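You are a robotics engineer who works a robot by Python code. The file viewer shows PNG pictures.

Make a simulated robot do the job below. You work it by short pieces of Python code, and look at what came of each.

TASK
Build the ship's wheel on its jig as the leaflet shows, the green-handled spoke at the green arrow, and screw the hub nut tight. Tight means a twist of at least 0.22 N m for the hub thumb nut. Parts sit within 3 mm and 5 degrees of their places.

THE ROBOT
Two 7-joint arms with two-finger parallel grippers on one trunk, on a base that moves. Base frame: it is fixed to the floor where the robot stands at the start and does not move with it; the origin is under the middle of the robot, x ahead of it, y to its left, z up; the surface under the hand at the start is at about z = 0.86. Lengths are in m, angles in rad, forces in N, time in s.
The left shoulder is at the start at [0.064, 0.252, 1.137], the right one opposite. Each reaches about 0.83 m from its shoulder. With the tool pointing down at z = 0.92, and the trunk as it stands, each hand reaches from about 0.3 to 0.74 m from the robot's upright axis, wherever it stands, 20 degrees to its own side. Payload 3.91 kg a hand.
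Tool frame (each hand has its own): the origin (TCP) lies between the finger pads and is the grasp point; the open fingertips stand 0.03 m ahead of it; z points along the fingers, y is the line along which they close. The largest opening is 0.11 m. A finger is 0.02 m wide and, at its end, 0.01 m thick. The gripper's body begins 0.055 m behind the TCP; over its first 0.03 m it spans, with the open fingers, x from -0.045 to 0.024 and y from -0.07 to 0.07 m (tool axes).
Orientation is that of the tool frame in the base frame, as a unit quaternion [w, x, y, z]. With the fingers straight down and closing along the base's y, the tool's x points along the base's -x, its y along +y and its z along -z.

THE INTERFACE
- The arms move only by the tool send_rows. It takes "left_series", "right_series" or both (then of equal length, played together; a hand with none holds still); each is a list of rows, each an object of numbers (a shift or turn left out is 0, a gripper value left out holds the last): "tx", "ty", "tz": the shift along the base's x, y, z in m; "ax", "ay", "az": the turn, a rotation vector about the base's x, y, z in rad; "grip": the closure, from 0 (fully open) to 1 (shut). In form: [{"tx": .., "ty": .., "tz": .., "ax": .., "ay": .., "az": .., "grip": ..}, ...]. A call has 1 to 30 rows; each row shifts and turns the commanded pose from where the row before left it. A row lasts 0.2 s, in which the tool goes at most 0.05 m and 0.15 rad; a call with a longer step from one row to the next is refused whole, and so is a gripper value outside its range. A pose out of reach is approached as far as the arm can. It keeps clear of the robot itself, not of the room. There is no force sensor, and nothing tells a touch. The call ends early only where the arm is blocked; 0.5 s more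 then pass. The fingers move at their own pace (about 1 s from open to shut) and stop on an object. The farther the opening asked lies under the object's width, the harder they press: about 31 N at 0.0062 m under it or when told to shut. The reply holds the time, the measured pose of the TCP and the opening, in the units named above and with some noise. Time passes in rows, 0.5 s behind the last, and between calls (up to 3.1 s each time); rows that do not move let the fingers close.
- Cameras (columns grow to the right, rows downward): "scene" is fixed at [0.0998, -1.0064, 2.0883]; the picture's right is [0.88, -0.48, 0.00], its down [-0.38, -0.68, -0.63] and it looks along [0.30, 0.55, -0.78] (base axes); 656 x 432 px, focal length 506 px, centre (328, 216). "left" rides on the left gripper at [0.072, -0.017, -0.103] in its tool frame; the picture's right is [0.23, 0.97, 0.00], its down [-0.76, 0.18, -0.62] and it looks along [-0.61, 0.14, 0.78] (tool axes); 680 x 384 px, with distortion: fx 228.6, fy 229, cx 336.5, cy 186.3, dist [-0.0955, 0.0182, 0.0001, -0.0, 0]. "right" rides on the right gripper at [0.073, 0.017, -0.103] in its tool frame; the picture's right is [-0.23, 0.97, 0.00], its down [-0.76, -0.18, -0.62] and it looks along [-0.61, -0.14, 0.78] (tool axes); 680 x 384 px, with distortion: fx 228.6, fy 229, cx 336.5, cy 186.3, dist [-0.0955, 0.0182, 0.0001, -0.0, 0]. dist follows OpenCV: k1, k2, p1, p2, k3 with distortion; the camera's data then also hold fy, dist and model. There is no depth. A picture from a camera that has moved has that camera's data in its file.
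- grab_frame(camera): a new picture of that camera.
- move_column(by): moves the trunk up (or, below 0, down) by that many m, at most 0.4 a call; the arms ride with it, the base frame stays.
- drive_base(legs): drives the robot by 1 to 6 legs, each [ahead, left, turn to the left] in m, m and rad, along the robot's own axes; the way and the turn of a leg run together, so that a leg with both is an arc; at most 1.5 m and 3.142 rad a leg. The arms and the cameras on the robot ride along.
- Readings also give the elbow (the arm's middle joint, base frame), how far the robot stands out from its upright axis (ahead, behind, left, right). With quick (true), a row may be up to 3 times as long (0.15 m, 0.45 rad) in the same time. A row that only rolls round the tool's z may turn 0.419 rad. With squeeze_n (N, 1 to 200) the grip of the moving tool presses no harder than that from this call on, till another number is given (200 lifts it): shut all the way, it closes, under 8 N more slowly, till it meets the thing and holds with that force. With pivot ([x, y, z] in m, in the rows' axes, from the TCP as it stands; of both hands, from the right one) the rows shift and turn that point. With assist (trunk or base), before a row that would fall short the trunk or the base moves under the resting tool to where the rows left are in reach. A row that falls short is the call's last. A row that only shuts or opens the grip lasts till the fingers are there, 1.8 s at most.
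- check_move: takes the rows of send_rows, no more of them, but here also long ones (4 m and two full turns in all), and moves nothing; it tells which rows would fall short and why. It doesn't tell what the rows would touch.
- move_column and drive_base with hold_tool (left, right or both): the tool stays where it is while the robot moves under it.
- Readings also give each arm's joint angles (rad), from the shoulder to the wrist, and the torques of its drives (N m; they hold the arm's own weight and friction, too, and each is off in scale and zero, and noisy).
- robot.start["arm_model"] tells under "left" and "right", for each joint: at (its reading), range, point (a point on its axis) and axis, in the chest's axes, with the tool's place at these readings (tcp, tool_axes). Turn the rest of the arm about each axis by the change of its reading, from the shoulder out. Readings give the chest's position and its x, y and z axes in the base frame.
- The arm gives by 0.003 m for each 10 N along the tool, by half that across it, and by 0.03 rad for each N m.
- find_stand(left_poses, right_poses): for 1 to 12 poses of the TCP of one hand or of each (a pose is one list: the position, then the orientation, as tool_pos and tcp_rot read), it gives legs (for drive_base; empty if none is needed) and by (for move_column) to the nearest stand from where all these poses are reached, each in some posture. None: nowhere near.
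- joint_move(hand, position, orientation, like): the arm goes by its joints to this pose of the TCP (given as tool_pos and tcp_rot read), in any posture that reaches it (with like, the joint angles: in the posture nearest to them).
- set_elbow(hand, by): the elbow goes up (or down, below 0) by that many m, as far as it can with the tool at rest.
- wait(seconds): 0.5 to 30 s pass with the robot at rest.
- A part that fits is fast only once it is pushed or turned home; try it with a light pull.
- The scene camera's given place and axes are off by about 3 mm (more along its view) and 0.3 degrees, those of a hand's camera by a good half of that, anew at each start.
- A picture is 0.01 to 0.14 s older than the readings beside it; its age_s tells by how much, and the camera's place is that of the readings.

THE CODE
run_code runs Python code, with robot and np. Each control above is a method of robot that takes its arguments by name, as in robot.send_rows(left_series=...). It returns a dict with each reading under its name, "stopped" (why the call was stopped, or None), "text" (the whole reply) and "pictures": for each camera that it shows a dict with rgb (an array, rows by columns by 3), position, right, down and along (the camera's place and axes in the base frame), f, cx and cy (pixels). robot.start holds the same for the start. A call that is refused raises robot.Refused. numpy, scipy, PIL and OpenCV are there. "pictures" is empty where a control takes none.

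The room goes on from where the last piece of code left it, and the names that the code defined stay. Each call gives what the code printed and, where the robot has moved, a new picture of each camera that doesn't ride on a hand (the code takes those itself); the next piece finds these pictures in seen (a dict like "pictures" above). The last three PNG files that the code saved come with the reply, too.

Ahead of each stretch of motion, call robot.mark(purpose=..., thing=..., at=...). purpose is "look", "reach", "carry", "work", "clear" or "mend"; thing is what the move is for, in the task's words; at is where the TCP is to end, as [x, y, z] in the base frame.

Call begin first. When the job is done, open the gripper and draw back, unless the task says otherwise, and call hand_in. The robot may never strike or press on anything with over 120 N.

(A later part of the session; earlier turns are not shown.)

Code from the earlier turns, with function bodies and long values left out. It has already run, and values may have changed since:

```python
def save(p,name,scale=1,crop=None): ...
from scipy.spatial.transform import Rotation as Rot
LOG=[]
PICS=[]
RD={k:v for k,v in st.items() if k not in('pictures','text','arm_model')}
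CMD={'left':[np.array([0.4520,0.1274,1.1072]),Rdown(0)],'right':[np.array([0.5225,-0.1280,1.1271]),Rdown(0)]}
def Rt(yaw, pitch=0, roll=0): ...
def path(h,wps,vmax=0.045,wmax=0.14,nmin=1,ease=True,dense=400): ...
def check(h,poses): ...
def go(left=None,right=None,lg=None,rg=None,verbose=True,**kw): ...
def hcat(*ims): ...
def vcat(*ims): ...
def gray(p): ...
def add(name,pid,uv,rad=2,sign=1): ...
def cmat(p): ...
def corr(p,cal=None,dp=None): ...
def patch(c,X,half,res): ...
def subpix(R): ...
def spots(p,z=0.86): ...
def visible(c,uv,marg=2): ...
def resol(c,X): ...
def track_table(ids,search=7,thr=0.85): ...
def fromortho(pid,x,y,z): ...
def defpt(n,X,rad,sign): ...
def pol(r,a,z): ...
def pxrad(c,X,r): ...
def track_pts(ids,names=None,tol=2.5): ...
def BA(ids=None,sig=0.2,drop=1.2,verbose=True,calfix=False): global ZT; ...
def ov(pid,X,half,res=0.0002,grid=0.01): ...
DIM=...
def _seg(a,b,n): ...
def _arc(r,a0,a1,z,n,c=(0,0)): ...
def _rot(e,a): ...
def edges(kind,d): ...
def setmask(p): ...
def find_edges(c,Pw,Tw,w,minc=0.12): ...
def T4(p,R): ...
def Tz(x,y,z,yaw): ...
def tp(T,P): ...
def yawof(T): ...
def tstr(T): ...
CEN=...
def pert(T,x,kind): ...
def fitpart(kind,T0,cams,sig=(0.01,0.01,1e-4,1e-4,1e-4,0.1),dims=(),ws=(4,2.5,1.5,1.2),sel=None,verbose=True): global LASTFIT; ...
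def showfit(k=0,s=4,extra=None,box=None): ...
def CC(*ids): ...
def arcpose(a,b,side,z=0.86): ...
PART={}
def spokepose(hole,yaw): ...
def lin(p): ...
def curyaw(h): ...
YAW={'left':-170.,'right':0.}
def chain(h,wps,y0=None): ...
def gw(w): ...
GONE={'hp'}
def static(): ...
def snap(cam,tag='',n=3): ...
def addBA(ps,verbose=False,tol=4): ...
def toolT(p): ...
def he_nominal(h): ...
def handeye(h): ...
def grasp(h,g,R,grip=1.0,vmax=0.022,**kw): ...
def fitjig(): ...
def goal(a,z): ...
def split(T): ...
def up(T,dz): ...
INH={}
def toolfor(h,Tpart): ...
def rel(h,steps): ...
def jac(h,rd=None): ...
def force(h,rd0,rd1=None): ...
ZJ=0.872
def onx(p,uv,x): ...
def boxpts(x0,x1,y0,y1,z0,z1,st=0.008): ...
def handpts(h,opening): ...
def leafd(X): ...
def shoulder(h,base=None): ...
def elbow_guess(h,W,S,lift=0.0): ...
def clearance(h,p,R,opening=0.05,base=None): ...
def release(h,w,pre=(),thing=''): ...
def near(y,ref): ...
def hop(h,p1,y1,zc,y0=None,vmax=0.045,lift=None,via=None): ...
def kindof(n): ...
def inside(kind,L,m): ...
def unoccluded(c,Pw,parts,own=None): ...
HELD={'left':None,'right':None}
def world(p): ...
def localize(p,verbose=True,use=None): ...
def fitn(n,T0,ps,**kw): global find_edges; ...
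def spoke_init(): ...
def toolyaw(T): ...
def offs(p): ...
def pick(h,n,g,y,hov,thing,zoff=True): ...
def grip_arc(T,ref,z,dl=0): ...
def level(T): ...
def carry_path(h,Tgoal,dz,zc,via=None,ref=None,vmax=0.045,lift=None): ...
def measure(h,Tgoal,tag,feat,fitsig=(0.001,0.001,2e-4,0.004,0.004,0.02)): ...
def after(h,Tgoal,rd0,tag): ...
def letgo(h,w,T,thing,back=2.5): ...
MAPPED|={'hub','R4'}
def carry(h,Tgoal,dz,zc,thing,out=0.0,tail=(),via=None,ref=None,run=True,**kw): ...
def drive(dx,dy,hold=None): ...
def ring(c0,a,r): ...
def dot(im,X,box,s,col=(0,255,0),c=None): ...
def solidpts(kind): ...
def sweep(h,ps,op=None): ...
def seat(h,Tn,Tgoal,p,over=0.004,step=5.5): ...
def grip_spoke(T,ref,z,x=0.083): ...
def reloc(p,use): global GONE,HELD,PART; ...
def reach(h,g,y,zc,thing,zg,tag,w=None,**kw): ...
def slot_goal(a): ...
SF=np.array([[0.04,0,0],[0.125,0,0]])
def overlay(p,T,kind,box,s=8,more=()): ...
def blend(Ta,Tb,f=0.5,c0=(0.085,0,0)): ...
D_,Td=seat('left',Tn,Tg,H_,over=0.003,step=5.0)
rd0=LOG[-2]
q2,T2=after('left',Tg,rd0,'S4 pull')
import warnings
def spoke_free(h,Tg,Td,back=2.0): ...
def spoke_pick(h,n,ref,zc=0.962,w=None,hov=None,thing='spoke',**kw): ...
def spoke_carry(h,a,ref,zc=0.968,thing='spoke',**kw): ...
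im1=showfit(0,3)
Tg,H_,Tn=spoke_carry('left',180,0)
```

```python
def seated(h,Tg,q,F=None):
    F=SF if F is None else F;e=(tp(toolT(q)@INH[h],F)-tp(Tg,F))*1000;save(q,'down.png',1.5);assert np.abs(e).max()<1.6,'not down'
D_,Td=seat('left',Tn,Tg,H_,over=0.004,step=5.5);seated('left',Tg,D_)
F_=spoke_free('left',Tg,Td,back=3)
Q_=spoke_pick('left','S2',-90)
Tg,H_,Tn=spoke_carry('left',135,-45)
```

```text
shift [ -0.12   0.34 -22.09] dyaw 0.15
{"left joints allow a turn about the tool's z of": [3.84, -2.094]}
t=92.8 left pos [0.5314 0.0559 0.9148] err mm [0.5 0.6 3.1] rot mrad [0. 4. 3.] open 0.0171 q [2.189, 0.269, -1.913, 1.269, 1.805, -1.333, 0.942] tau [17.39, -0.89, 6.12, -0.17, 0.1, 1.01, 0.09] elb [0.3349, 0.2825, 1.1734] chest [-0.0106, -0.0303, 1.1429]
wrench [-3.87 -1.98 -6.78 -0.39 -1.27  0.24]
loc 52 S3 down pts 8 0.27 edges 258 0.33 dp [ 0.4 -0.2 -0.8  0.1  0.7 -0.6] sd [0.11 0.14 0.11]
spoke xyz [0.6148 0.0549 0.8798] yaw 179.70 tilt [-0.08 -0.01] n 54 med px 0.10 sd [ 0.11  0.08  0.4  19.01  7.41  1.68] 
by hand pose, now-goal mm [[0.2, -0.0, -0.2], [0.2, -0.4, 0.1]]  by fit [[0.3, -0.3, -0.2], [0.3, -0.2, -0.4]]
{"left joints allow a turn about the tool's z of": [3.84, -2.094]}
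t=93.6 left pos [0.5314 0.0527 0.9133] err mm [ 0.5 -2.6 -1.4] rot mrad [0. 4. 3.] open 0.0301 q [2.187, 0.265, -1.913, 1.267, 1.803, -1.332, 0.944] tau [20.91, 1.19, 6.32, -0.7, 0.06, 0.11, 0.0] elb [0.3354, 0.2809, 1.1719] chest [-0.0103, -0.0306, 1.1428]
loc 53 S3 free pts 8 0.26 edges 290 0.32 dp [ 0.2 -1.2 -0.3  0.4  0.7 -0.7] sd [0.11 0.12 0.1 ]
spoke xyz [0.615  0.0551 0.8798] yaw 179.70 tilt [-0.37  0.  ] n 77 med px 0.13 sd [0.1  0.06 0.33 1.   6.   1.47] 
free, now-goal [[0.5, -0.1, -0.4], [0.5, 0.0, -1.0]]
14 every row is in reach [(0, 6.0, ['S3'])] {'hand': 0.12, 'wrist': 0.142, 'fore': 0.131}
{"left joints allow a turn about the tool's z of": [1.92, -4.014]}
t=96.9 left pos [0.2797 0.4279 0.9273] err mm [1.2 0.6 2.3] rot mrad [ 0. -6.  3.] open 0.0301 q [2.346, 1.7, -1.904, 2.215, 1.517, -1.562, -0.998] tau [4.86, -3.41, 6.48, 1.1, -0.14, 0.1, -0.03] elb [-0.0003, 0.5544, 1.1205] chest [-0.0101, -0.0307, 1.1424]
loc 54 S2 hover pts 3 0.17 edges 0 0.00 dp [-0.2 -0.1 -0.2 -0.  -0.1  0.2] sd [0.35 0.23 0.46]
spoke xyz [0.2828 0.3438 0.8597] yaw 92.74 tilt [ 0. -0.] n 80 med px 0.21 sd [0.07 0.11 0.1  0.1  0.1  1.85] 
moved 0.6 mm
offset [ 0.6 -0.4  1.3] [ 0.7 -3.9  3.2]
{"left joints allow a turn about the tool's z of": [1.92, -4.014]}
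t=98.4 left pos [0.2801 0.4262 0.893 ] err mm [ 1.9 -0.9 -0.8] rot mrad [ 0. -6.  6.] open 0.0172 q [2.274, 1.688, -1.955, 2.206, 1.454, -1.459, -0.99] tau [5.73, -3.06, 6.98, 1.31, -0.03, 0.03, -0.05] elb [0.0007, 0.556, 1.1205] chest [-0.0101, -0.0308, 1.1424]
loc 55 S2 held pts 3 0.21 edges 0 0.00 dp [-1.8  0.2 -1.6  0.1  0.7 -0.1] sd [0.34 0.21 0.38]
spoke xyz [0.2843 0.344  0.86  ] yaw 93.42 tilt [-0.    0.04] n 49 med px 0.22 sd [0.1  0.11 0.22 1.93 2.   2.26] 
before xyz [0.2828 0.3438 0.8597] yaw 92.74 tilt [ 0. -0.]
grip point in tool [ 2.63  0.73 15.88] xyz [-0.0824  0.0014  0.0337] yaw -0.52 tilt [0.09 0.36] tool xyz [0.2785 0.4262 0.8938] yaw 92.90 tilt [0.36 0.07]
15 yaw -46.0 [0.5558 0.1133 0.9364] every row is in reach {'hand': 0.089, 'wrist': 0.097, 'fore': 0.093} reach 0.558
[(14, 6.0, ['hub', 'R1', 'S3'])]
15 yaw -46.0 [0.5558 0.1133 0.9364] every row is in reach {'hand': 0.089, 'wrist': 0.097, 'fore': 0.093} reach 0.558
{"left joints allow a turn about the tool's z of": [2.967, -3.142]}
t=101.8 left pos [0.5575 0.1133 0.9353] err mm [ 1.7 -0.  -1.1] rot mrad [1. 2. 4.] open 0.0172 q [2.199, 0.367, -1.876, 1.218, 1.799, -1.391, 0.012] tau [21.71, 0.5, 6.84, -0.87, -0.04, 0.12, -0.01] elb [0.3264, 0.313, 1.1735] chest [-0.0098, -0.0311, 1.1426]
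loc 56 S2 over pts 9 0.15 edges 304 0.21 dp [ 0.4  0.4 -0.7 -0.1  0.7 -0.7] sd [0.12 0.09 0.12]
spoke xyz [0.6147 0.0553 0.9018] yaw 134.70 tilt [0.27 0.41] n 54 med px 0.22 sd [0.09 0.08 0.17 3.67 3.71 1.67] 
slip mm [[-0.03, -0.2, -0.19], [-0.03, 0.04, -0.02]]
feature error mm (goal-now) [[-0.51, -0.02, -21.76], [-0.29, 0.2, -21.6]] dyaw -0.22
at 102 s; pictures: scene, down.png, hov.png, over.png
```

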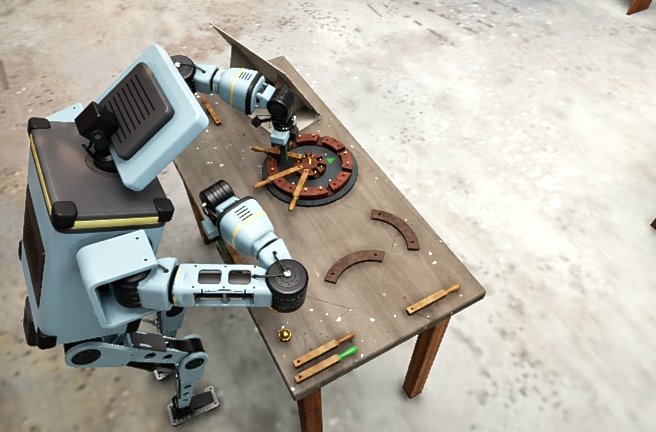

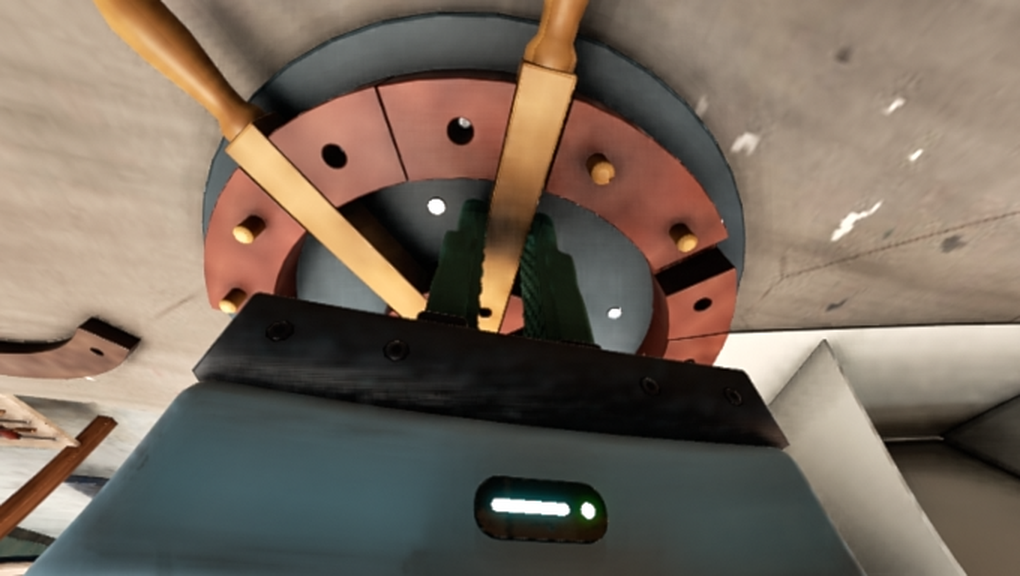

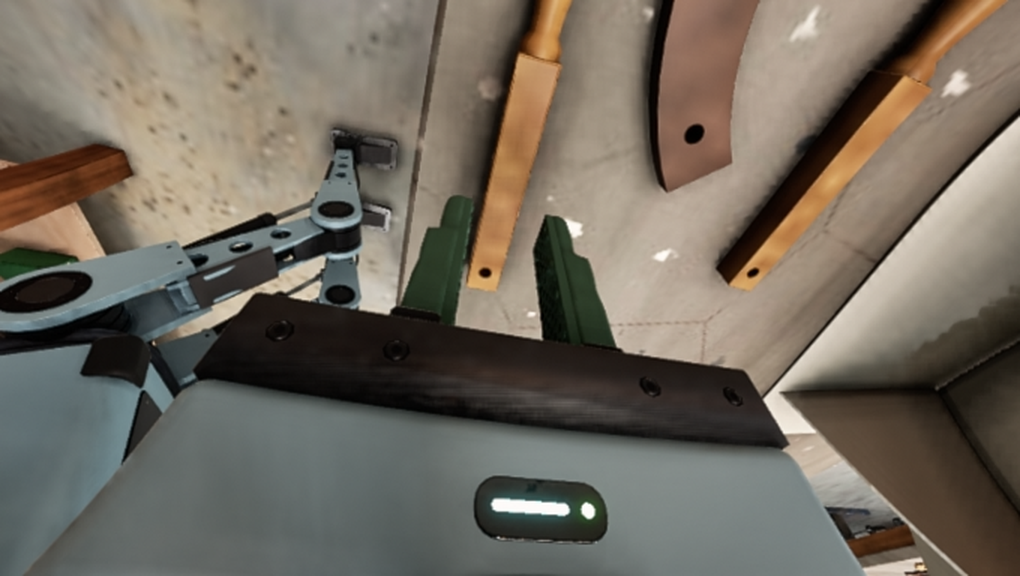

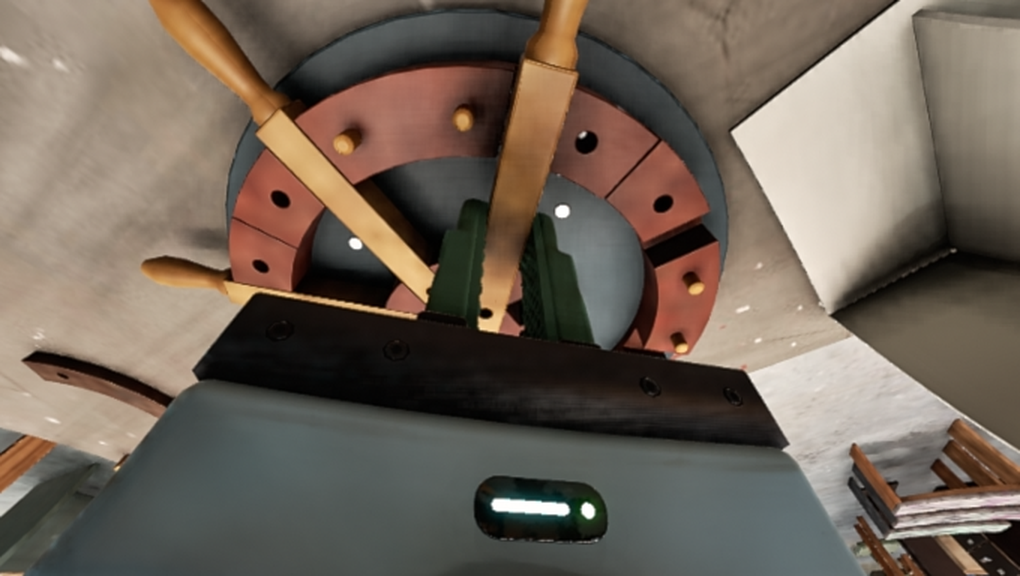

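```python
D_,Td=seat('left',Tn,Tg,H_,over=0.004,step=5.5);seated('left',Tg,D_)
F_=spoke_free('left',Tg,Td,back=3)
_hp=handpts
def handpts(h,opening):
    X=_hp(h,opening)
    return np.r_[X,tp(INH[h],solidpts(kindof(HELD[h])))] if HELD[h] else X
g,y=grip_spoke(PART['S1'],-90,0.925)
V=[([0.50,0.18,0.962],-60),([0.44,0.38,0.962],-85)]
ps=hop('left',g,y,0.962,via=V);print(len(ps),check('left',ps),[tuple(clearance('left',a,b,0.03).values())[:3] for a,b in ps])
```

```text
shift [ -0.42   0.05 -21.63] dyaw -0.30
{"left joints allow a turn about the tool's z of": [2.967, -3.142]}
t=103.6 left pos [0.5571 0.113  0.9138] err mm [ 1.7 -0.4  3.1] rot mrad [ 7. 10.  9.] open 0.0175 q [2.159, 0.354, -1.881, 1.201, 1.775, -1.374, 0.007] tau [17.9, -0.26, 5.52, 0.2, 0.28, 0.71, -0.1] elb [0.3293, 0.3084, 1.1602] chest [-0.0099, -0.0312, 1.1425]
wrench [-1.82 -0.85 -7.11 -0.49 -0.49 -0.09]
loc 57 S2 down pts 6 0.08 edges 252 0.25 dp [ 0.1  0.1  0.1 -0.1 -0.5  0.1] sd [0.1  0.09 0.11]
spoke xyz [0.6157 0.0535 0.8803] yaw 134.42 tilt [0.12 0.76] n 37 med px 0.13 sd [ 0.76  0.64  0.66 15.55 17.9   2.73] 
by hand pose, now-goal mm [[0.3, -0.4, -0.6], [0.3, -0.4, 0.2]]  by fit [[1.6, -1.6, 0.0], [1.7, -1.5, -0.7]]
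{"left joints allow a turn about the tool's z of": [2.967, -3.142]}
t=104.5 left pos [0.5563 0.1119 0.9126] err mm [ 0.9 -1.5 -1.1] rot mrad [ 2. -1.  7.] open 0.0302 q [2.159, 0.358, -1.899, 1.213, 1.778, -1.349, 0.014] tau [22.02, 0.93, 6.91, -0.52, -0.03, 0.09, -0.01] elb [0.3291, 0.3094, 1.1654] chest [-0.0105, -0.0311, 1.1445]
loc 58 S2 free pts 4 0.12 edges 277 0.27 dp [-0.5  0.1  0.2  1.4 -1.   1.5] sd [0.1  0.09 0.12]
spoke xyz [0.6153 0.0544 0.8785] yaw 134.45 tilt [ 0.16 -0.  ] n 72 med px 0.10 sd [0.13 0.1  0.34 1.   8.13 1.34] 
free, now-goal [[1.2, -0.8, -1.4], [1.2, -0.7, -1.2]]
12 every row is in reach [(0.101, 0.1, 0.093), (0.089, 0.095, 0.1), (0.092, 0.1, 0.117), (0.093, 0.102, 0.13), (0.097, 0.107, 0.139), (0.104, 0.111, 0.147), (0.106, 0.111, 0.154), (0.101, 0.109, 0.157), (0.093, 0.102, 0.156), (0.087, 0.094, 0.152), (0.092, 0.092, 0.152), (0.091, 0.093, 0.153)]
at 105 s; pictures: scene, down.png
```

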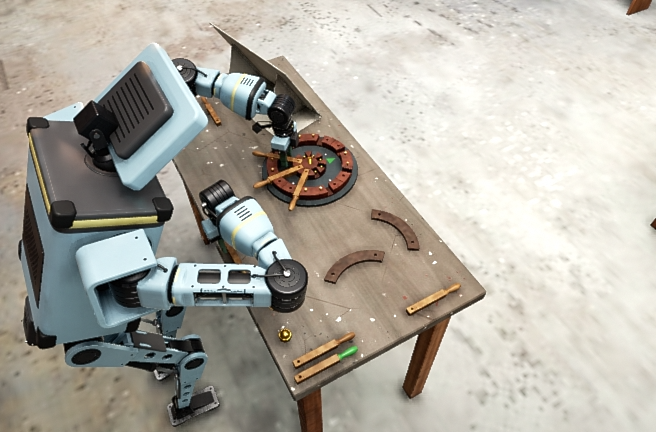

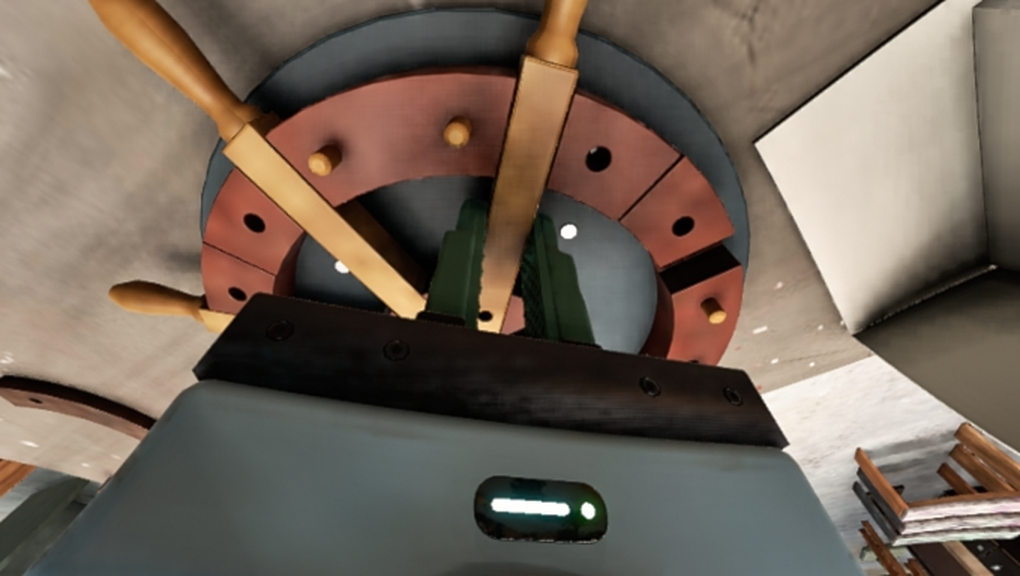

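```python
box=(290,25,400,230)
Ph,_=edges('hub',DIM['hub']);Pr,_=edges('rim',DIM['rim'])
save(hcat(overlay(F_,Tg,'spoke',box,6,[(tp(PART['hub'],Ph),(0,255,255)),(tp(PART['R1'],Pr),(0,255,255))]),overlay(PICS[53],slot_goal(180),'spoke',box,6,[(tp(PART['hub'],Ph),(0,255,255)),(tp(PART['R1'],Pr),(0,255,255))])),'a.png')
```

```text
at 105 s; pictures: a.png
```

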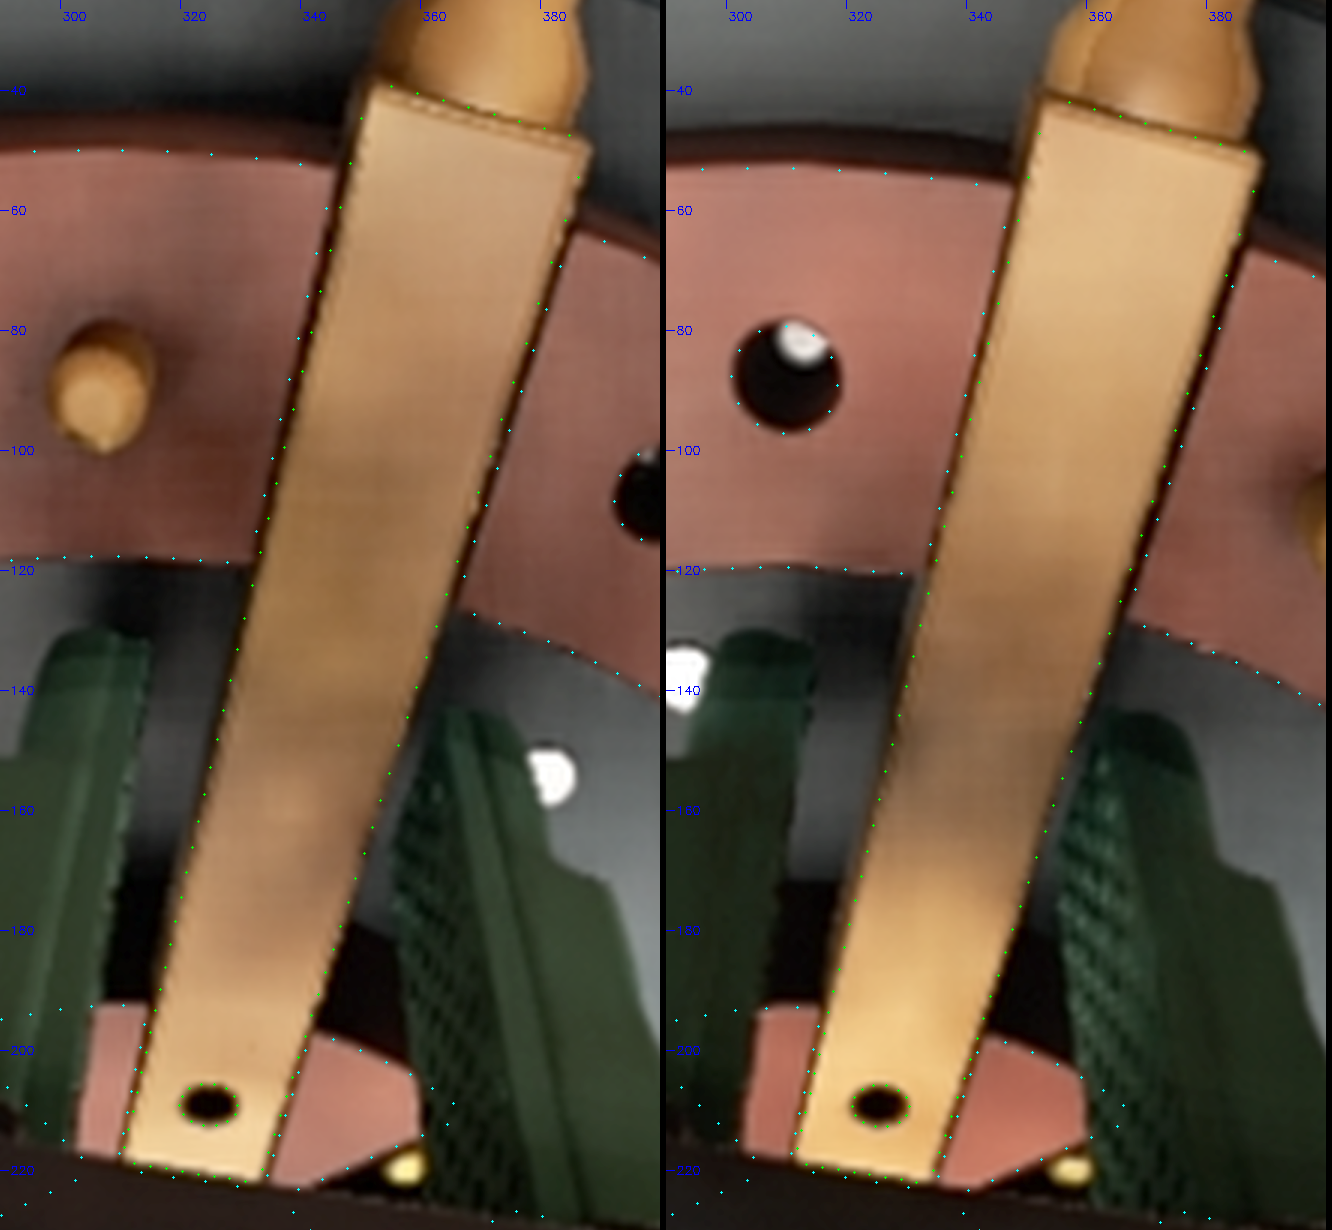

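```python
PART['S2']=slot_goal(135);DIM['spoke']['x1']=0.1477
PART['S1']=fitn('S1',PART['S1'],[PICS[0],PICS[3],PICS[54]])
Q_=spoke_pick('left','S1',-90,via=V)
V2=[([0.445,0.37,0.965],-90),([0.51,0.19,0.968],-90),([0.585,0.14,0.966],-90)]
Tg=slot_goal(90);ps=carry('left',Tg,0.0225,0.968,'spoke',run=False,tail=(0.007,0.006),ref=-90,via=V2);print(sweep('left',ps),[tuple(clearance('left',a,b,0.03).values())[:3] for a,b in ps])
```

```text
spoke xyz [0.4323 0.3876 0.8596] yaw 89.60 tilt [-0. -0.] n 257 med px 0.11 sd [0.07 0.11 0.07 0.1  0.1  1.49] 
12 every row is in reach [(0, 6.0, ['S2'])] {'hand': 0.087, 'wrist': 0.092, 'fore': 0.093}
{"left joints allow a turn about the tool's z of": [1.745, -4.189]}
t=107.3 left pos [0.4347 0.4703 0.9257] err mm [ 1.8 -0.3  0.7] rot mrad [0. 3. 3.] open 0.0302 q [2.283, 1.262, -1.948, 1.573, 1.646, -1.429, -1.281] tau [12.28, -3.6, 7.43, -0.4, -0.17, 0.07, 0.01] elb [0.1371, 0.5314, 1.1584] chest [-0.0108, -0.0311, 1.1448]
loc 59 S1 hover pts 4 0.36 edges 0 0.00 dp [-0.4  0.8 -1.2  0.5 -0.2  0.2] sd [0.2  0.21 0.25]
spoke xyz [0.4323 0.3875 0.8597] yaw 89.65 tilt [-0. -0.] n 74 med px 0.22 sd [0.07 0.09 0.09 0.1  0.1  2.04] 
moved 0.1 mm
offset [ 0.7 -0.5  0.6] [-1.8  3.   3. ]
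{"left joints allow a turn about the tool's z of": [1.571, -4.189]}
t=108.8 left pos [0.4344 0.4701 0.8922] err mm [ 2.3 -0.9 -2. ] rot mrad [1. 4. 5.] open 0.0173 q [2.215, 1.255, -1.957, 1.564, 1.628, -1.358, -1.281] tau [13.05, -2.49, 7.34, 0.06, -0.05, -0.01, 0.06] elb [0.1369, 0.5286, 1.1481] chest [-0.0107, -0.0311, 1.1448]
loc 60 S1 held pts 2 0.05 edges 0 0.00 dp [-0.5  0.6  0.   0.2  0.2  0.4] sd [0.18 0.19 0.19]
spoke xyz [0.4325 0.3874 0.8598] yaw 89.68 tilt [0.   0.02] n 49 med px 0.21 sd [0.09 0.09 0.19 1.91 2.   2.27] 
before xyz [0.4323 0.3875 0.8597] yaw 89.65 tilt [-0. -0.]
grip point in tool [ 1.72  0.66 16.03] xyz [-0.0833  0.0006  0.034 ] yaw 0.07 tilt [ 0.03 -0.26] tool xyz [0.4324 0.4707 0.8938] yaw 89.75 tilt [-0.26  0.01]
15 yaw -90.5 [0.6141 0.1388 0.9365] every row is in reach {'hand': 0.024, 'wrist': 0.054, 'fore': 0.05} reach 0.612
[(14, 6.0, ['hub', 'R2'])] [(0.076, 0.095, 0.154), (0.083, 0.093, 0.152), (0.085, 0.099, 0.154), (0.092, 0.104, 0.154), (0.094, 0.106, 0.151), (0.093, 0.106, 0.145), (0.089, 0.102, 0.137), (0.081, 0.095, 0.126), (0.068, 0.087, 0.112), (0.056, 0.079, 0.092), (0.044, 0.07, 0.068), (0.024, 0.054, 0.05), (0.028, 0.06, 0.051), (0.031, 0.058, 0.051), (0.034, 0.058, 0.051)]
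at 109 s; pictures: scene, hov.png
```

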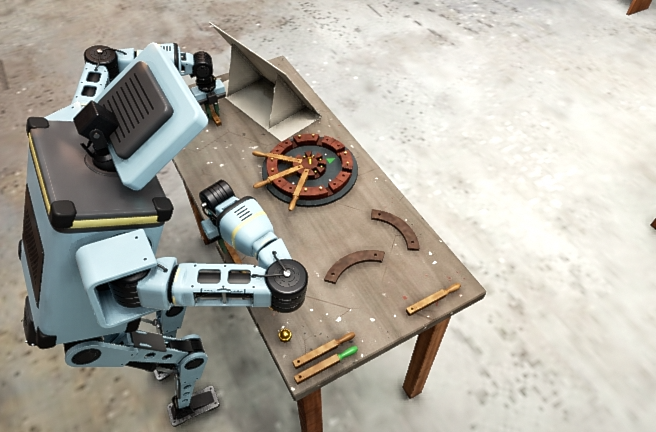

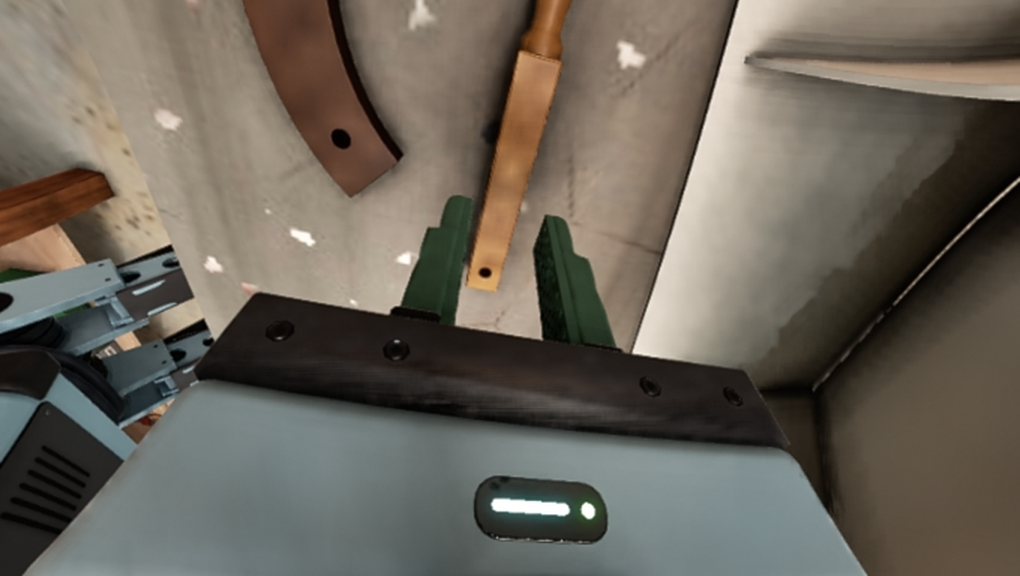

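```python
V2=[([0.445,0.37,0.958],-90),([0.51,0.19,0.960],-90),([0.585,0.14,0.958],-90)]
Tg,H_,Tn=spoke_carry('left',90,-90,zc=0.958,via=V2)
```

```text
14 yaw -90.5 [0.6141 0.1388 0.9365] every row is in reach {'hand': 0.028, 'wrist': 0.052, 'fore': 0.05} reach 0.612
[(13, 6.0, ['hub', 'R2'])]
14 yaw -90.5 [0.6141 0.1388 0.9365] every row is in reach {'hand': 0.028, 'wrist': 0.052, 'fore': 0.05} reach 0.612
{"left joints allow a turn about the tool's z of": [1.92, -4.014]}
t=112.0 left pos [0.6148 0.1388 0.9362] err mm [ 0.7 -0.  -0.3] rot mrad [-3. -3.  5.] open 0.0173 q [2.114, 0.237, -1.824, 0.794, 1.791, -1.454, -1.037] tau [22.89, 0.1, 4.75, -1.09, -0.04, 0.07, -0.05] elb [0.3368, 0.2708, 1.1537] chest [-0.0113, -0.0312, 1.1471]
loc 61 S1 over pts 8 0.30 edges 309 0.26 dp [ 0.7  0.5 -1.3 -0.   0.7 -0.4] sd [0.14 0.13 0.1 ]
spoke xyz [0.6157 0.0558 0.902 ] yaw 89.61 tilt [-0.33  0.17] n 49 med px 0.19 sd [0.07 0.09 0.17 3.33 3.99 1.72] 
slip mm [[-0.04, -0.07, -0.02], [-0.04, 0.14, -0.01]]
feature error mm (goal-now) [[-1.7, -0.23, -21.86], [-1.48, -0.23, -21.61]] dyaw -0.15
at 112 s; pictures: scene, over.png
```

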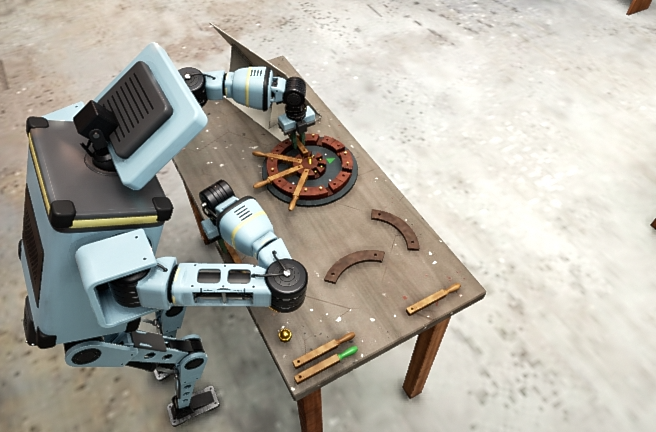

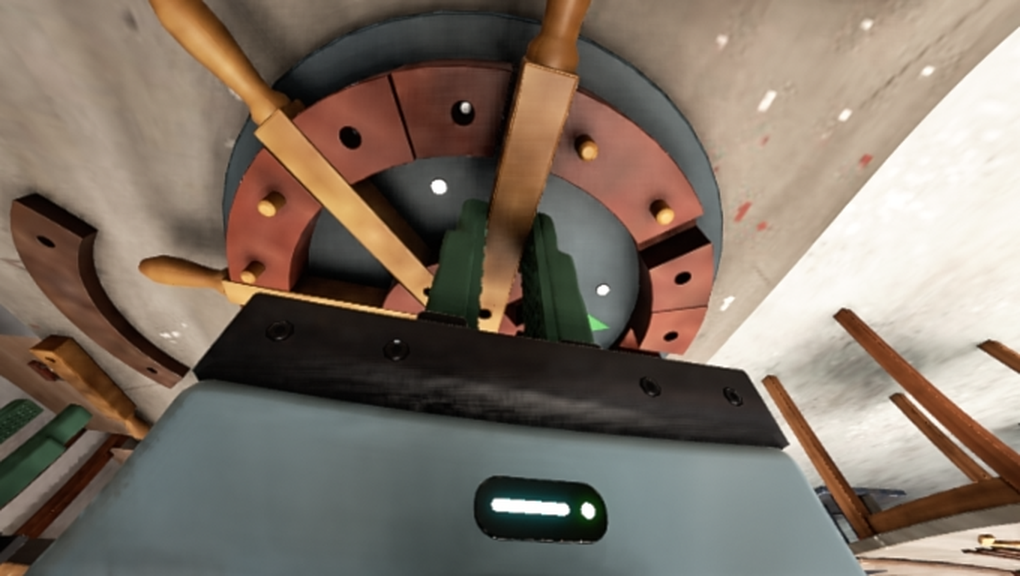

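```python
D_,Td=seat('left',Tn,Tg,H_,over=0.004,step=5.5);seated('left',Tg,D_)
F_=spoke_free('left',Tg,Td,back=3)
save(overlay(F_,Tg,'spoke',box,5,[(tp(PART['hub'],Ph),(0,255,255)),(tp(PART['R2'],Pr),(0,255,255))]),'a.png')
```

```text
shift [ -1.57  -0.24 -21.72] dyaw -0.22
{"left joints allow a turn about the tool's z of": [1.92, -4.014]}
t=113.6 left pos [0.6135 0.1389 0.913 ] err mm [0.9 0.3 2.2] rot mrad [-1. -1. -2.] open 0.0173 q [2.075, 0.237, -1.822, 0.798, 1.766, -1.422, -1.038] tau [19.12, 0.21, 4.15, -0.79, 0.1, 0.17, -0.12] elb [0.339, 0.2714, 1.14] chest [-0.0105, -0.0305, 1.1459]
wrench [ 0.89  0.08 -5.81 -0.22  0.16 -0.07]
loc 62 S1 down pts 6 0.33 edges 264 0.33 dp [ 0.5  1.3 -1.4  0.4 -0.1  0.5] sd [0.13 0.11 0.11]
spoke xyz [0.6132 0.0553 0.8794] yaw 89.14 tilt [-0.21  0.35] n 48 med px 0.13 sd [ 0.09  0.11  0.42  7.91 19.21  1.81] 
by hand pose, now-goal mm [[-0.4, -0.1, -0.8], [-0.0, -0.1, -0.9]]  by fit [[-0.5, -0.2, -0.8], [-0.1, -0.3, -1.4]]
{"left joints allow a turn about the tool's z of": [1.92, -4.014]}
t=114.3 left pos [0.6143 0.1377 0.9126] err mm [ 1.7 -0.9 -1.2] rot mrad [ 1. -1. -2.] open 0.0301 q [2.075, 0.237, -1.822, 0.801, 1.765, -1.422, -1.037] tau [22.63, 1.24, 5.05, -0.07, 0.1, 0.08, -0.05] elb [0.339, 0.2714, 1.14] chest [-0.01, -0.0304, 1.1457]
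loc 63 S1 free pts 6 0.34 edges 295 0.34 dp [-0.9  1.3 -1.2  0.1  0.7 -0.6] sd [0.11 0.1  0.11]
spoke xyz [0.6134 0.0554 0.8792] yaw 89.29 tilt [0.13 0.  ] n 71 med px 0.18 sd [0.06 0.09 0.21 0.99 9.65 1.38] 
free, now-goal [[-0.5, -0.1, -0.8], [-0.2, -0.1, -0.8]]
at 114 s; pictures: scene, down.png, a.png
```

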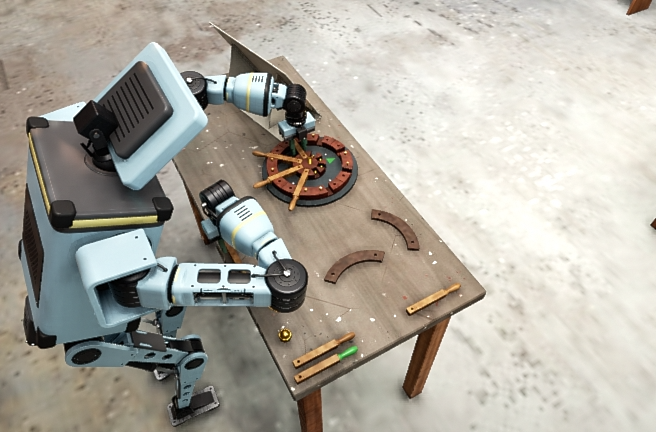

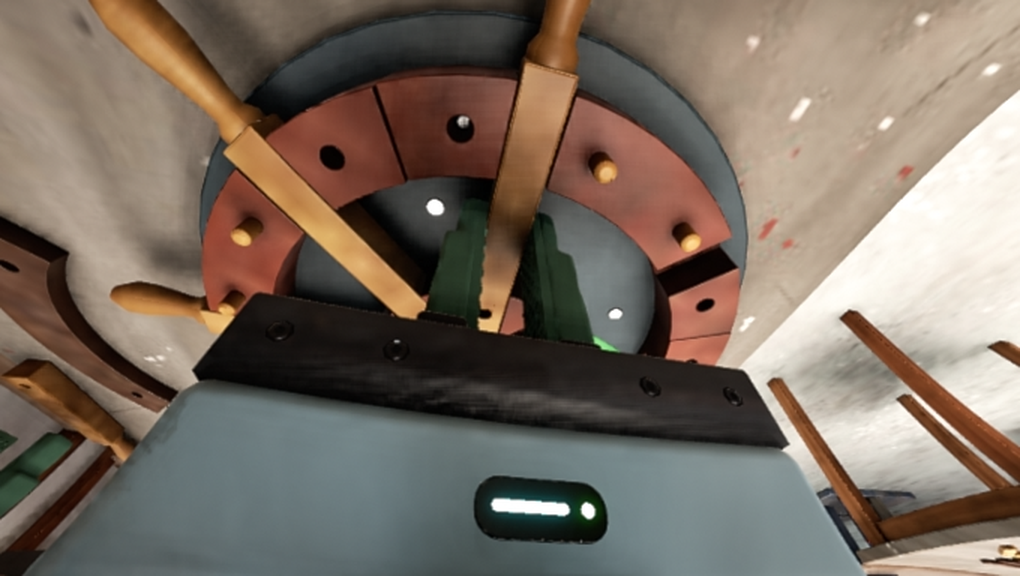

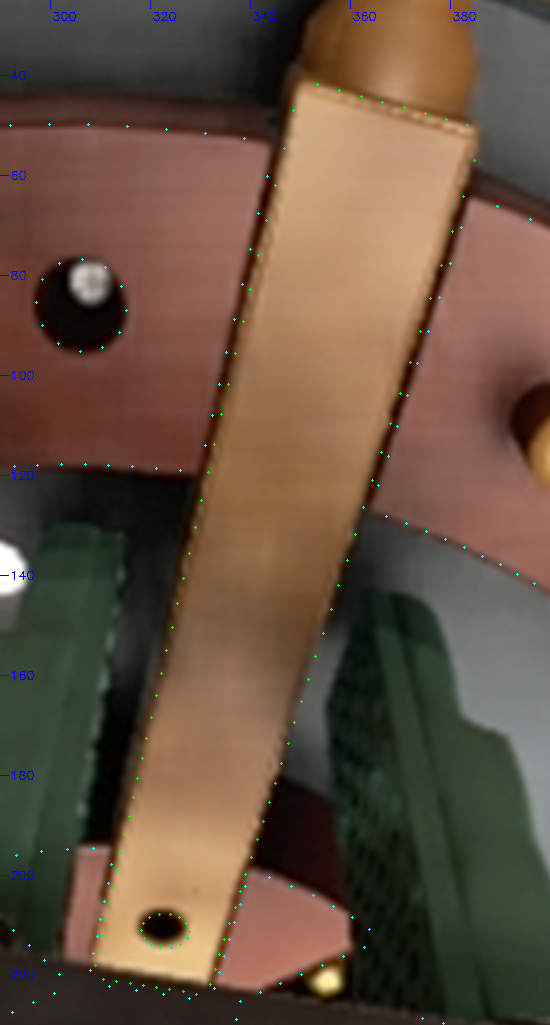

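```python
PART['S1']=slot_goal(90)
b0=np.array(RD['robot x, y, heading']);DB=np.array([0.116-b0[0],0.097-b0[1],0]);print(DB)
def sh(w): return [(np.array(p)-DB,y) for p,y in w]
A_=[([0.43,-0.01,0.97],-90),([0.615,-0.027,0.97],-90),([0.615,-0.027,0.915],-90),([0.615,-0.027,0.97],-90)]
print(chain('right',sh(A_+[([0.319,-0.526,0.96],-180),([0.319,-0.526,0.894],-180),([0.319,-0.526,0.96],-180),([0.673,-0.003,0.96],-225),([0.673,-0.003,0.912],-225),([0.673,-0.003,0.96],-225),([0.304,-0.5625,0.96],-180),([0.304,-0.5625,0.894],-180),([0.304,-0.5625,0.96],-180),([0.698,0.056,0.96],-180),([0.698,0.056,0.912],-180)])))
print(chain('right',sh(A_+[([0.649,-0.543,0.96],-180),([0.649,-0.543,0.894],-180),([0.649,-0.543,0.96],-180),([0.673,0.114,0.96],-135),([0.673,0.114,0.912],-135),([0.744,-0.288,0.96],-78),([0.744,-0.288,0.893],-78),([0.73,0.103,0.96],-67.5),([0.73,0.103,0.925],-67.5),([0.548,-0.322,0.96],-181.5),([0.548,-0.322,0.893],-181.5),([0.662,-0.06,0.96],-337.5)])))
for p_,y_ in(([0.673,0.114,0.95],-135),([0.73,0.103,0.95],-67.5),([0.698,0.056,0.95],-180)): print(clearance('right',np.array(p_),Rt(y_),0.046,(0.116,0.097,0)))
print(clearance('left',np.array([0.27,0.30,1.0])+DB,Rt(-90),0.046,(0.116,0.097,0)))
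```

```text
[0.1698 0.1266 0.    ]
[1, 2, 3, 4, 5, 6, 7, 8, 9, 10, 11, 12, 13, 14, 15] every row is in reach
[1, 2, 3, 4, 5, 6, 7, 8, 9, 10, 11, 12, 13, 15, 16, 18] right hand would fall short: row 18 (row 18: joint 3, 7 at its end (1 is at the shoulder); short by 0.051 m and 0.471 rad; another posture of the arm reaches the last pose; with assist the robot looks for a place from which the rows are in reach)
{'hand': 0.067, 'wrist': 0.084, 'fore': 0.136, 'reach': 0.563}
{'hand': 0.046, 'wrist': 0.122, 'fore': 0.138, 'reach': 0.609}
{'hand': 0.133, 'wrist': 0.147, 'fore': 0.19, 'reach': 0.56}
{'hand': 0.08, 'wrist': 0.107, 'fore': 0.123, 'reach': 0.277}
at 114 s; pictures: scene
```

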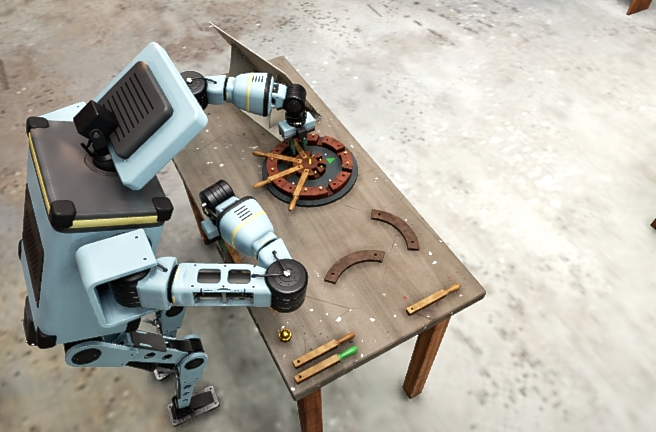

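```python
def pick(h,n,g,y,hov,thing,other=None,og=None):
    d,e=offs(hov);print('offset',np.round(d*1000,1),np.round(e*1000,1))
    gc=np.array(g)-d*[1,1,0.5];yc=y-np.degrees(e[2])
    robot.mark(purpose='reach',thing=thing,at=[float(v) for v in g])
    o='left' if h=='right' else 'right';kw={} if other is None else {o:other,o[0]+'g':og}
    grasp(h,gc,Rt(yc),**kw);YAW[h]=yc;GONE.add(n);MAPPED.discard(n)
    p=snap(h,n+' held');localize(p)
    T=fitn(n,PART[n],[p],sig=(0.004,0.004,3e-4,0.002,0.002,0.05));print('before',tstr(PART[n]))
    INH[h]=np.linalg.inv(toolT(p))@T;HELD[h]=n;PART[n]=T;p['W']=world(p)
    print('grip point in tool',np.round(tp(INH[h],CEN[kindof(n)])*1000,2),tstr(INH[h]),'tool',tstr(toolT(p)))
    return p
p0,R0_=CMD['left']
pl=path('left',[(p0+[-0.002,0,0.034],R0_),([0.56,0.15,0.962],Rt(-90)),([0.28,0.29,1.0],Rt(-90))])
tx=check('left',pl);print(len(pl),tx,sweep('left',pl),[tuple(clearance('left',a,b,0.03).values())[:3] for a,b in pl[:4]]);assert 'every' in tx
hv=snap('right','S5 hover2');localize(hv);T0=PART['S5'];PART['S5']=fitn('S5',T0,[hv],ws=(6,4,2.5,1.5,1.2));assert np.abs(tp(PART['S5'],SF)-tp(T0,SF)).max()<0.003
g,y=grip_spoke(PART['S5'],-90,0.8945)
Q_=pick('right','S5',g,y,hv,'spoke',other=pl);YAW['left']=-90
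save(showfit(0,4),'a.png')
```

```text
11 every row is in reach [(0, 6.0, ['S1'])] [(0.035, 0.059, 0.051), (0.05, 0.064, 0.068), (0.065, 0.082, 0.096), (0.084, 0.109, 0.125)]
loc 64 S5 hover2 pts 2 0.03 edges 0 0.00 dp [-0.   0.4 -0.7  0.6  0.5 -0. ] sd [0.22 0.2  0.45]
spoke xyz [ 0.2569 -0.0533  0.8597] yaw -88.60 tilt [0. 0.] n 95 med px 0.23 sd [0.06 0.08 0.1  0.1  0.1  1.57] 
offset [-0.3 -0.3 -1.5] [-5.5 -1.9  5.2]
{"left joints allow a turn about the tool's z of": [2.443, -3.491], "right joints allow a turn about the tool's z of": [2.793, -3.142]}
t=116.9 left pos [0.2788 0.2905 0.9973] err mm [-1.2  0.5 -2.7] rot mrad [-3. -3.  4.] open 0.0301 q [2.492, 1.365, -1.859, 2.416, 1.747, -1.602, -0.522] tau [8.8, -4.43, 6.18, -0.56, 0.09, -0.02, -0.06] elb [0.1014, 0.5425, 1.1726] chest [-0.0101, -0.0302, 1.1457]
t=116.9 right pos [ 0.2581 -0.1355  0.8948] err mm [-1.2  0.5 -0.5] rot mrad [-7. -1.  6.] open 0.0171 q [1.833, 0.583, -1.574, 2.374, -1.773, 1.618, 0.19] tau [12.15, 0.12, 7.73, 2.51, -0.03, 0.04, 0.06] elb [0.294, -0.4388, 1.0756] chest [-0.0101, -0.0302, 1.1457]
loc 65 S5 held pts 1 0.03 edges 0 0.00 dp [-0.6 -0.4 -0.2 -0.1  0.2 -0.1] sd [0.36 0.24 0.61]
spoke xyz [ 0.2556 -0.0537  0.8599] yaw -88.46 tilt [ 0.01 -0.01] n 53 med px 0.22 sd [0.09 0.09 0.29 2.   2.   1.78] 
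before xyz [ 0.2569 -0.0533  0.8597] yaw -88.60 tilt [0. 0.]
grip point in tool [-2.67 -0.05 17.33] xyz [ 0.0824 -0.0003  0.0348] yaw 179.86 tilt [-0.34  0.01] tool xyz [ 0.2579 -0.1359  0.8952] yaw 91.40 tilt [ 0.01 -0.33]
at 117 s; pictures: scene, a.png
```

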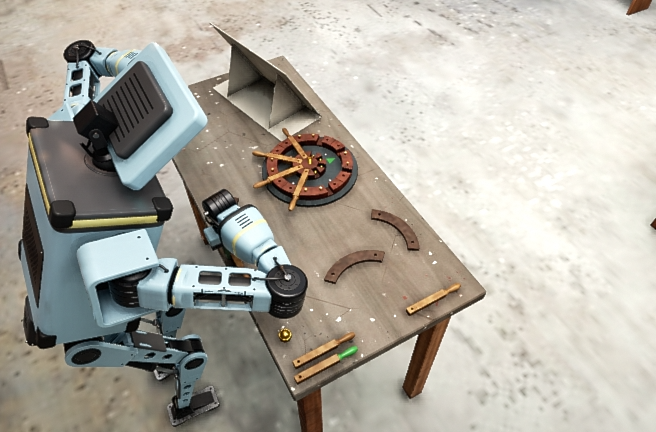

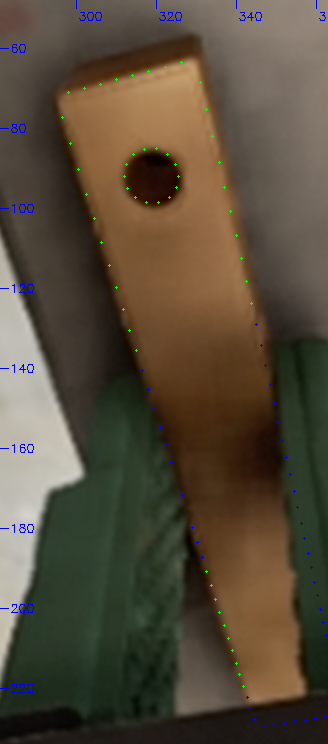

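```python
Tg=slot_goal(270);pt,Rg_=split(toolfor('right',up(Tg,0.0225)));yt=toolyaw(T4(pt,Rg_))
p0,R0_=CMD['right'];pm=np.r_[(pt-DB)[:2]-[0.006,0],0.965]
ps=path('right',[(p0+[0.003,0,0.04],R0_),(pm,Rt(yt))],vmax=0.04);tx=check('right',ps);print(len(ps),tx,sweep('right',ps));assert 'every' in tx
robot.mark(purpose='carry',thing='spoke',at=split(toolfor('right',Tg))[0].tolist())
go(right=ps);YAW['right']=yt
drive(DB[0],DB[1])
ps=path('right',[(pt+[0,0,0.013],Rt(yt))],vmax=0.012)+[(pt+[0,0,0.006],Rt(yt)),(pt,Rt(yt))];print(check('right',ps),sweep('right',ps))
go(right=ps);YAW['right']=yt
H_,Tn=measure('right',Tg,'S5 over',SF);Tn=blend(toolT(H_)@INH['right'],Tn);INH['right']=np.linalg.inv(toolT(H_))@Tn
for n in('hub','R4'): print('   map',tstr(PART[n]));fitn(n,PART[n],[H_],sig=(0.002,0.002,1e-4,1e-4,1e-4,0.03))
save(H_,'over.png',2)
```

```text
8 every row is in reach []
{"right joints allow a turn about the tool's z of": [3.316, -2.618]}
t=119.1 right pos [ 0.4393 -0.1535  0.9637] err mm [ 0.3 -0.2 -1.3] rot mrad [-4.  1.  2.] open 0.0171 q [1.991, 0.545, -1.445, 1.773, -1.592, 1.681, -0.347] tau [15.23, 0.65, 9.3, 1.47, 0.01, -0.05, 0.01] elb [0.3064, -0.4316, 1.122] chest [-0.0095, -0.0306, 1.1423]
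t=121.2 left pos [0.45   0.4181 0.9977] err mm [-0.4  0.3 -2.3] rot mrad [-4.  1.  6.] open 0.0301 q [2.501, 1.361, -1.852, 2.412, 1.759, -1.613, -0.522] tau [8.76, -4.01, 5.93, -0.9, 0.06, 0.02, -0.13] elb [0.2682, 0.6702, 1.1686] chest [0.163, 0.0971, 1.1414]
t=121.2 right pos [ 0.6115 -0.025   0.9634] err mm [ 0.3 -0.2 -1.6] rot mrad [-3.  3.  2.] open 0.0171 q [1.991, 0.546, -1.443, 1.773, -1.59, 1.681, -0.346] tau [15.48, 0.28, 9.22, 0.3, 0.13, 0.01, -0.05] elb [0.4804, -0.3035, 1.1227] chest [0.163, 0.0971, 1.1414]
base [0.114, 0.0985, 0.002]
every row is in reach [(3, 6.0, ['hub', 'R4', 'S4'])]
{"right joints allow a turn about the tool's z of": [3.316, -2.618]}
t=122.4 right pos [ 0.6153 -0.0286  0.9374] err mm [ 0.5 -1.9 -0.4] rot mrad [-3.  3.  3.] open 0.0171 q [1.948, 0.552, -1.468, 1.763, -1.637, 1.642, -0.363] tau [15.22, 0.49, 9.39, 1.22, -0.06, -0.1, -0.03] elb [0.4782, -0.3046, 1.1101] chest [0.1627, 0.0969, 1.1414]
loc 66 S5 over pts 6 0.15 edges 345 0.27 dp [-0.8  0.4 -0.7  0.8  0.1 -0.8] sd [0.13 0.14 0.09]
spoke xyz [0.6145 0.0543 0.9021] yaw -89.72 tilt [ 0.23 -0.17] n 52 med px 0.32 sd [0.1  0.09 0.2  3.97 3.99 2.62] 
slip mm [[0.08, -0.09, -0.1], [0.08, -0.02, -0.03]]
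feature error mm (goal-now) [[-0.0, 1.29, -22.03], [-0.38, 1.29, -21.78]] dyaw -0.25
   map xyz [0.6145 0.0556 0.8725] yaw 0.27 tilt [-0.  0.]
hub xyz [0.6141 0.0559 0.8725] yaw 0.17 tilt [-0.  0.] n 71 med px 0.20 sd [0.08 0.06 0.1  0.1  0.1  1.62] 
   map xyz [0.6145 0.0562 0.8716] yaw -112.38 tilt [0. 0.]
rim xyz [0.6145 0.0561 0.8716] yaw -112.17 tilt [0. 0.] n 108 med px 0.14 sd [0.08 0.07 0.08 0.1  0.1  1.07]
at 122 s; pictures: scene, over.png
```

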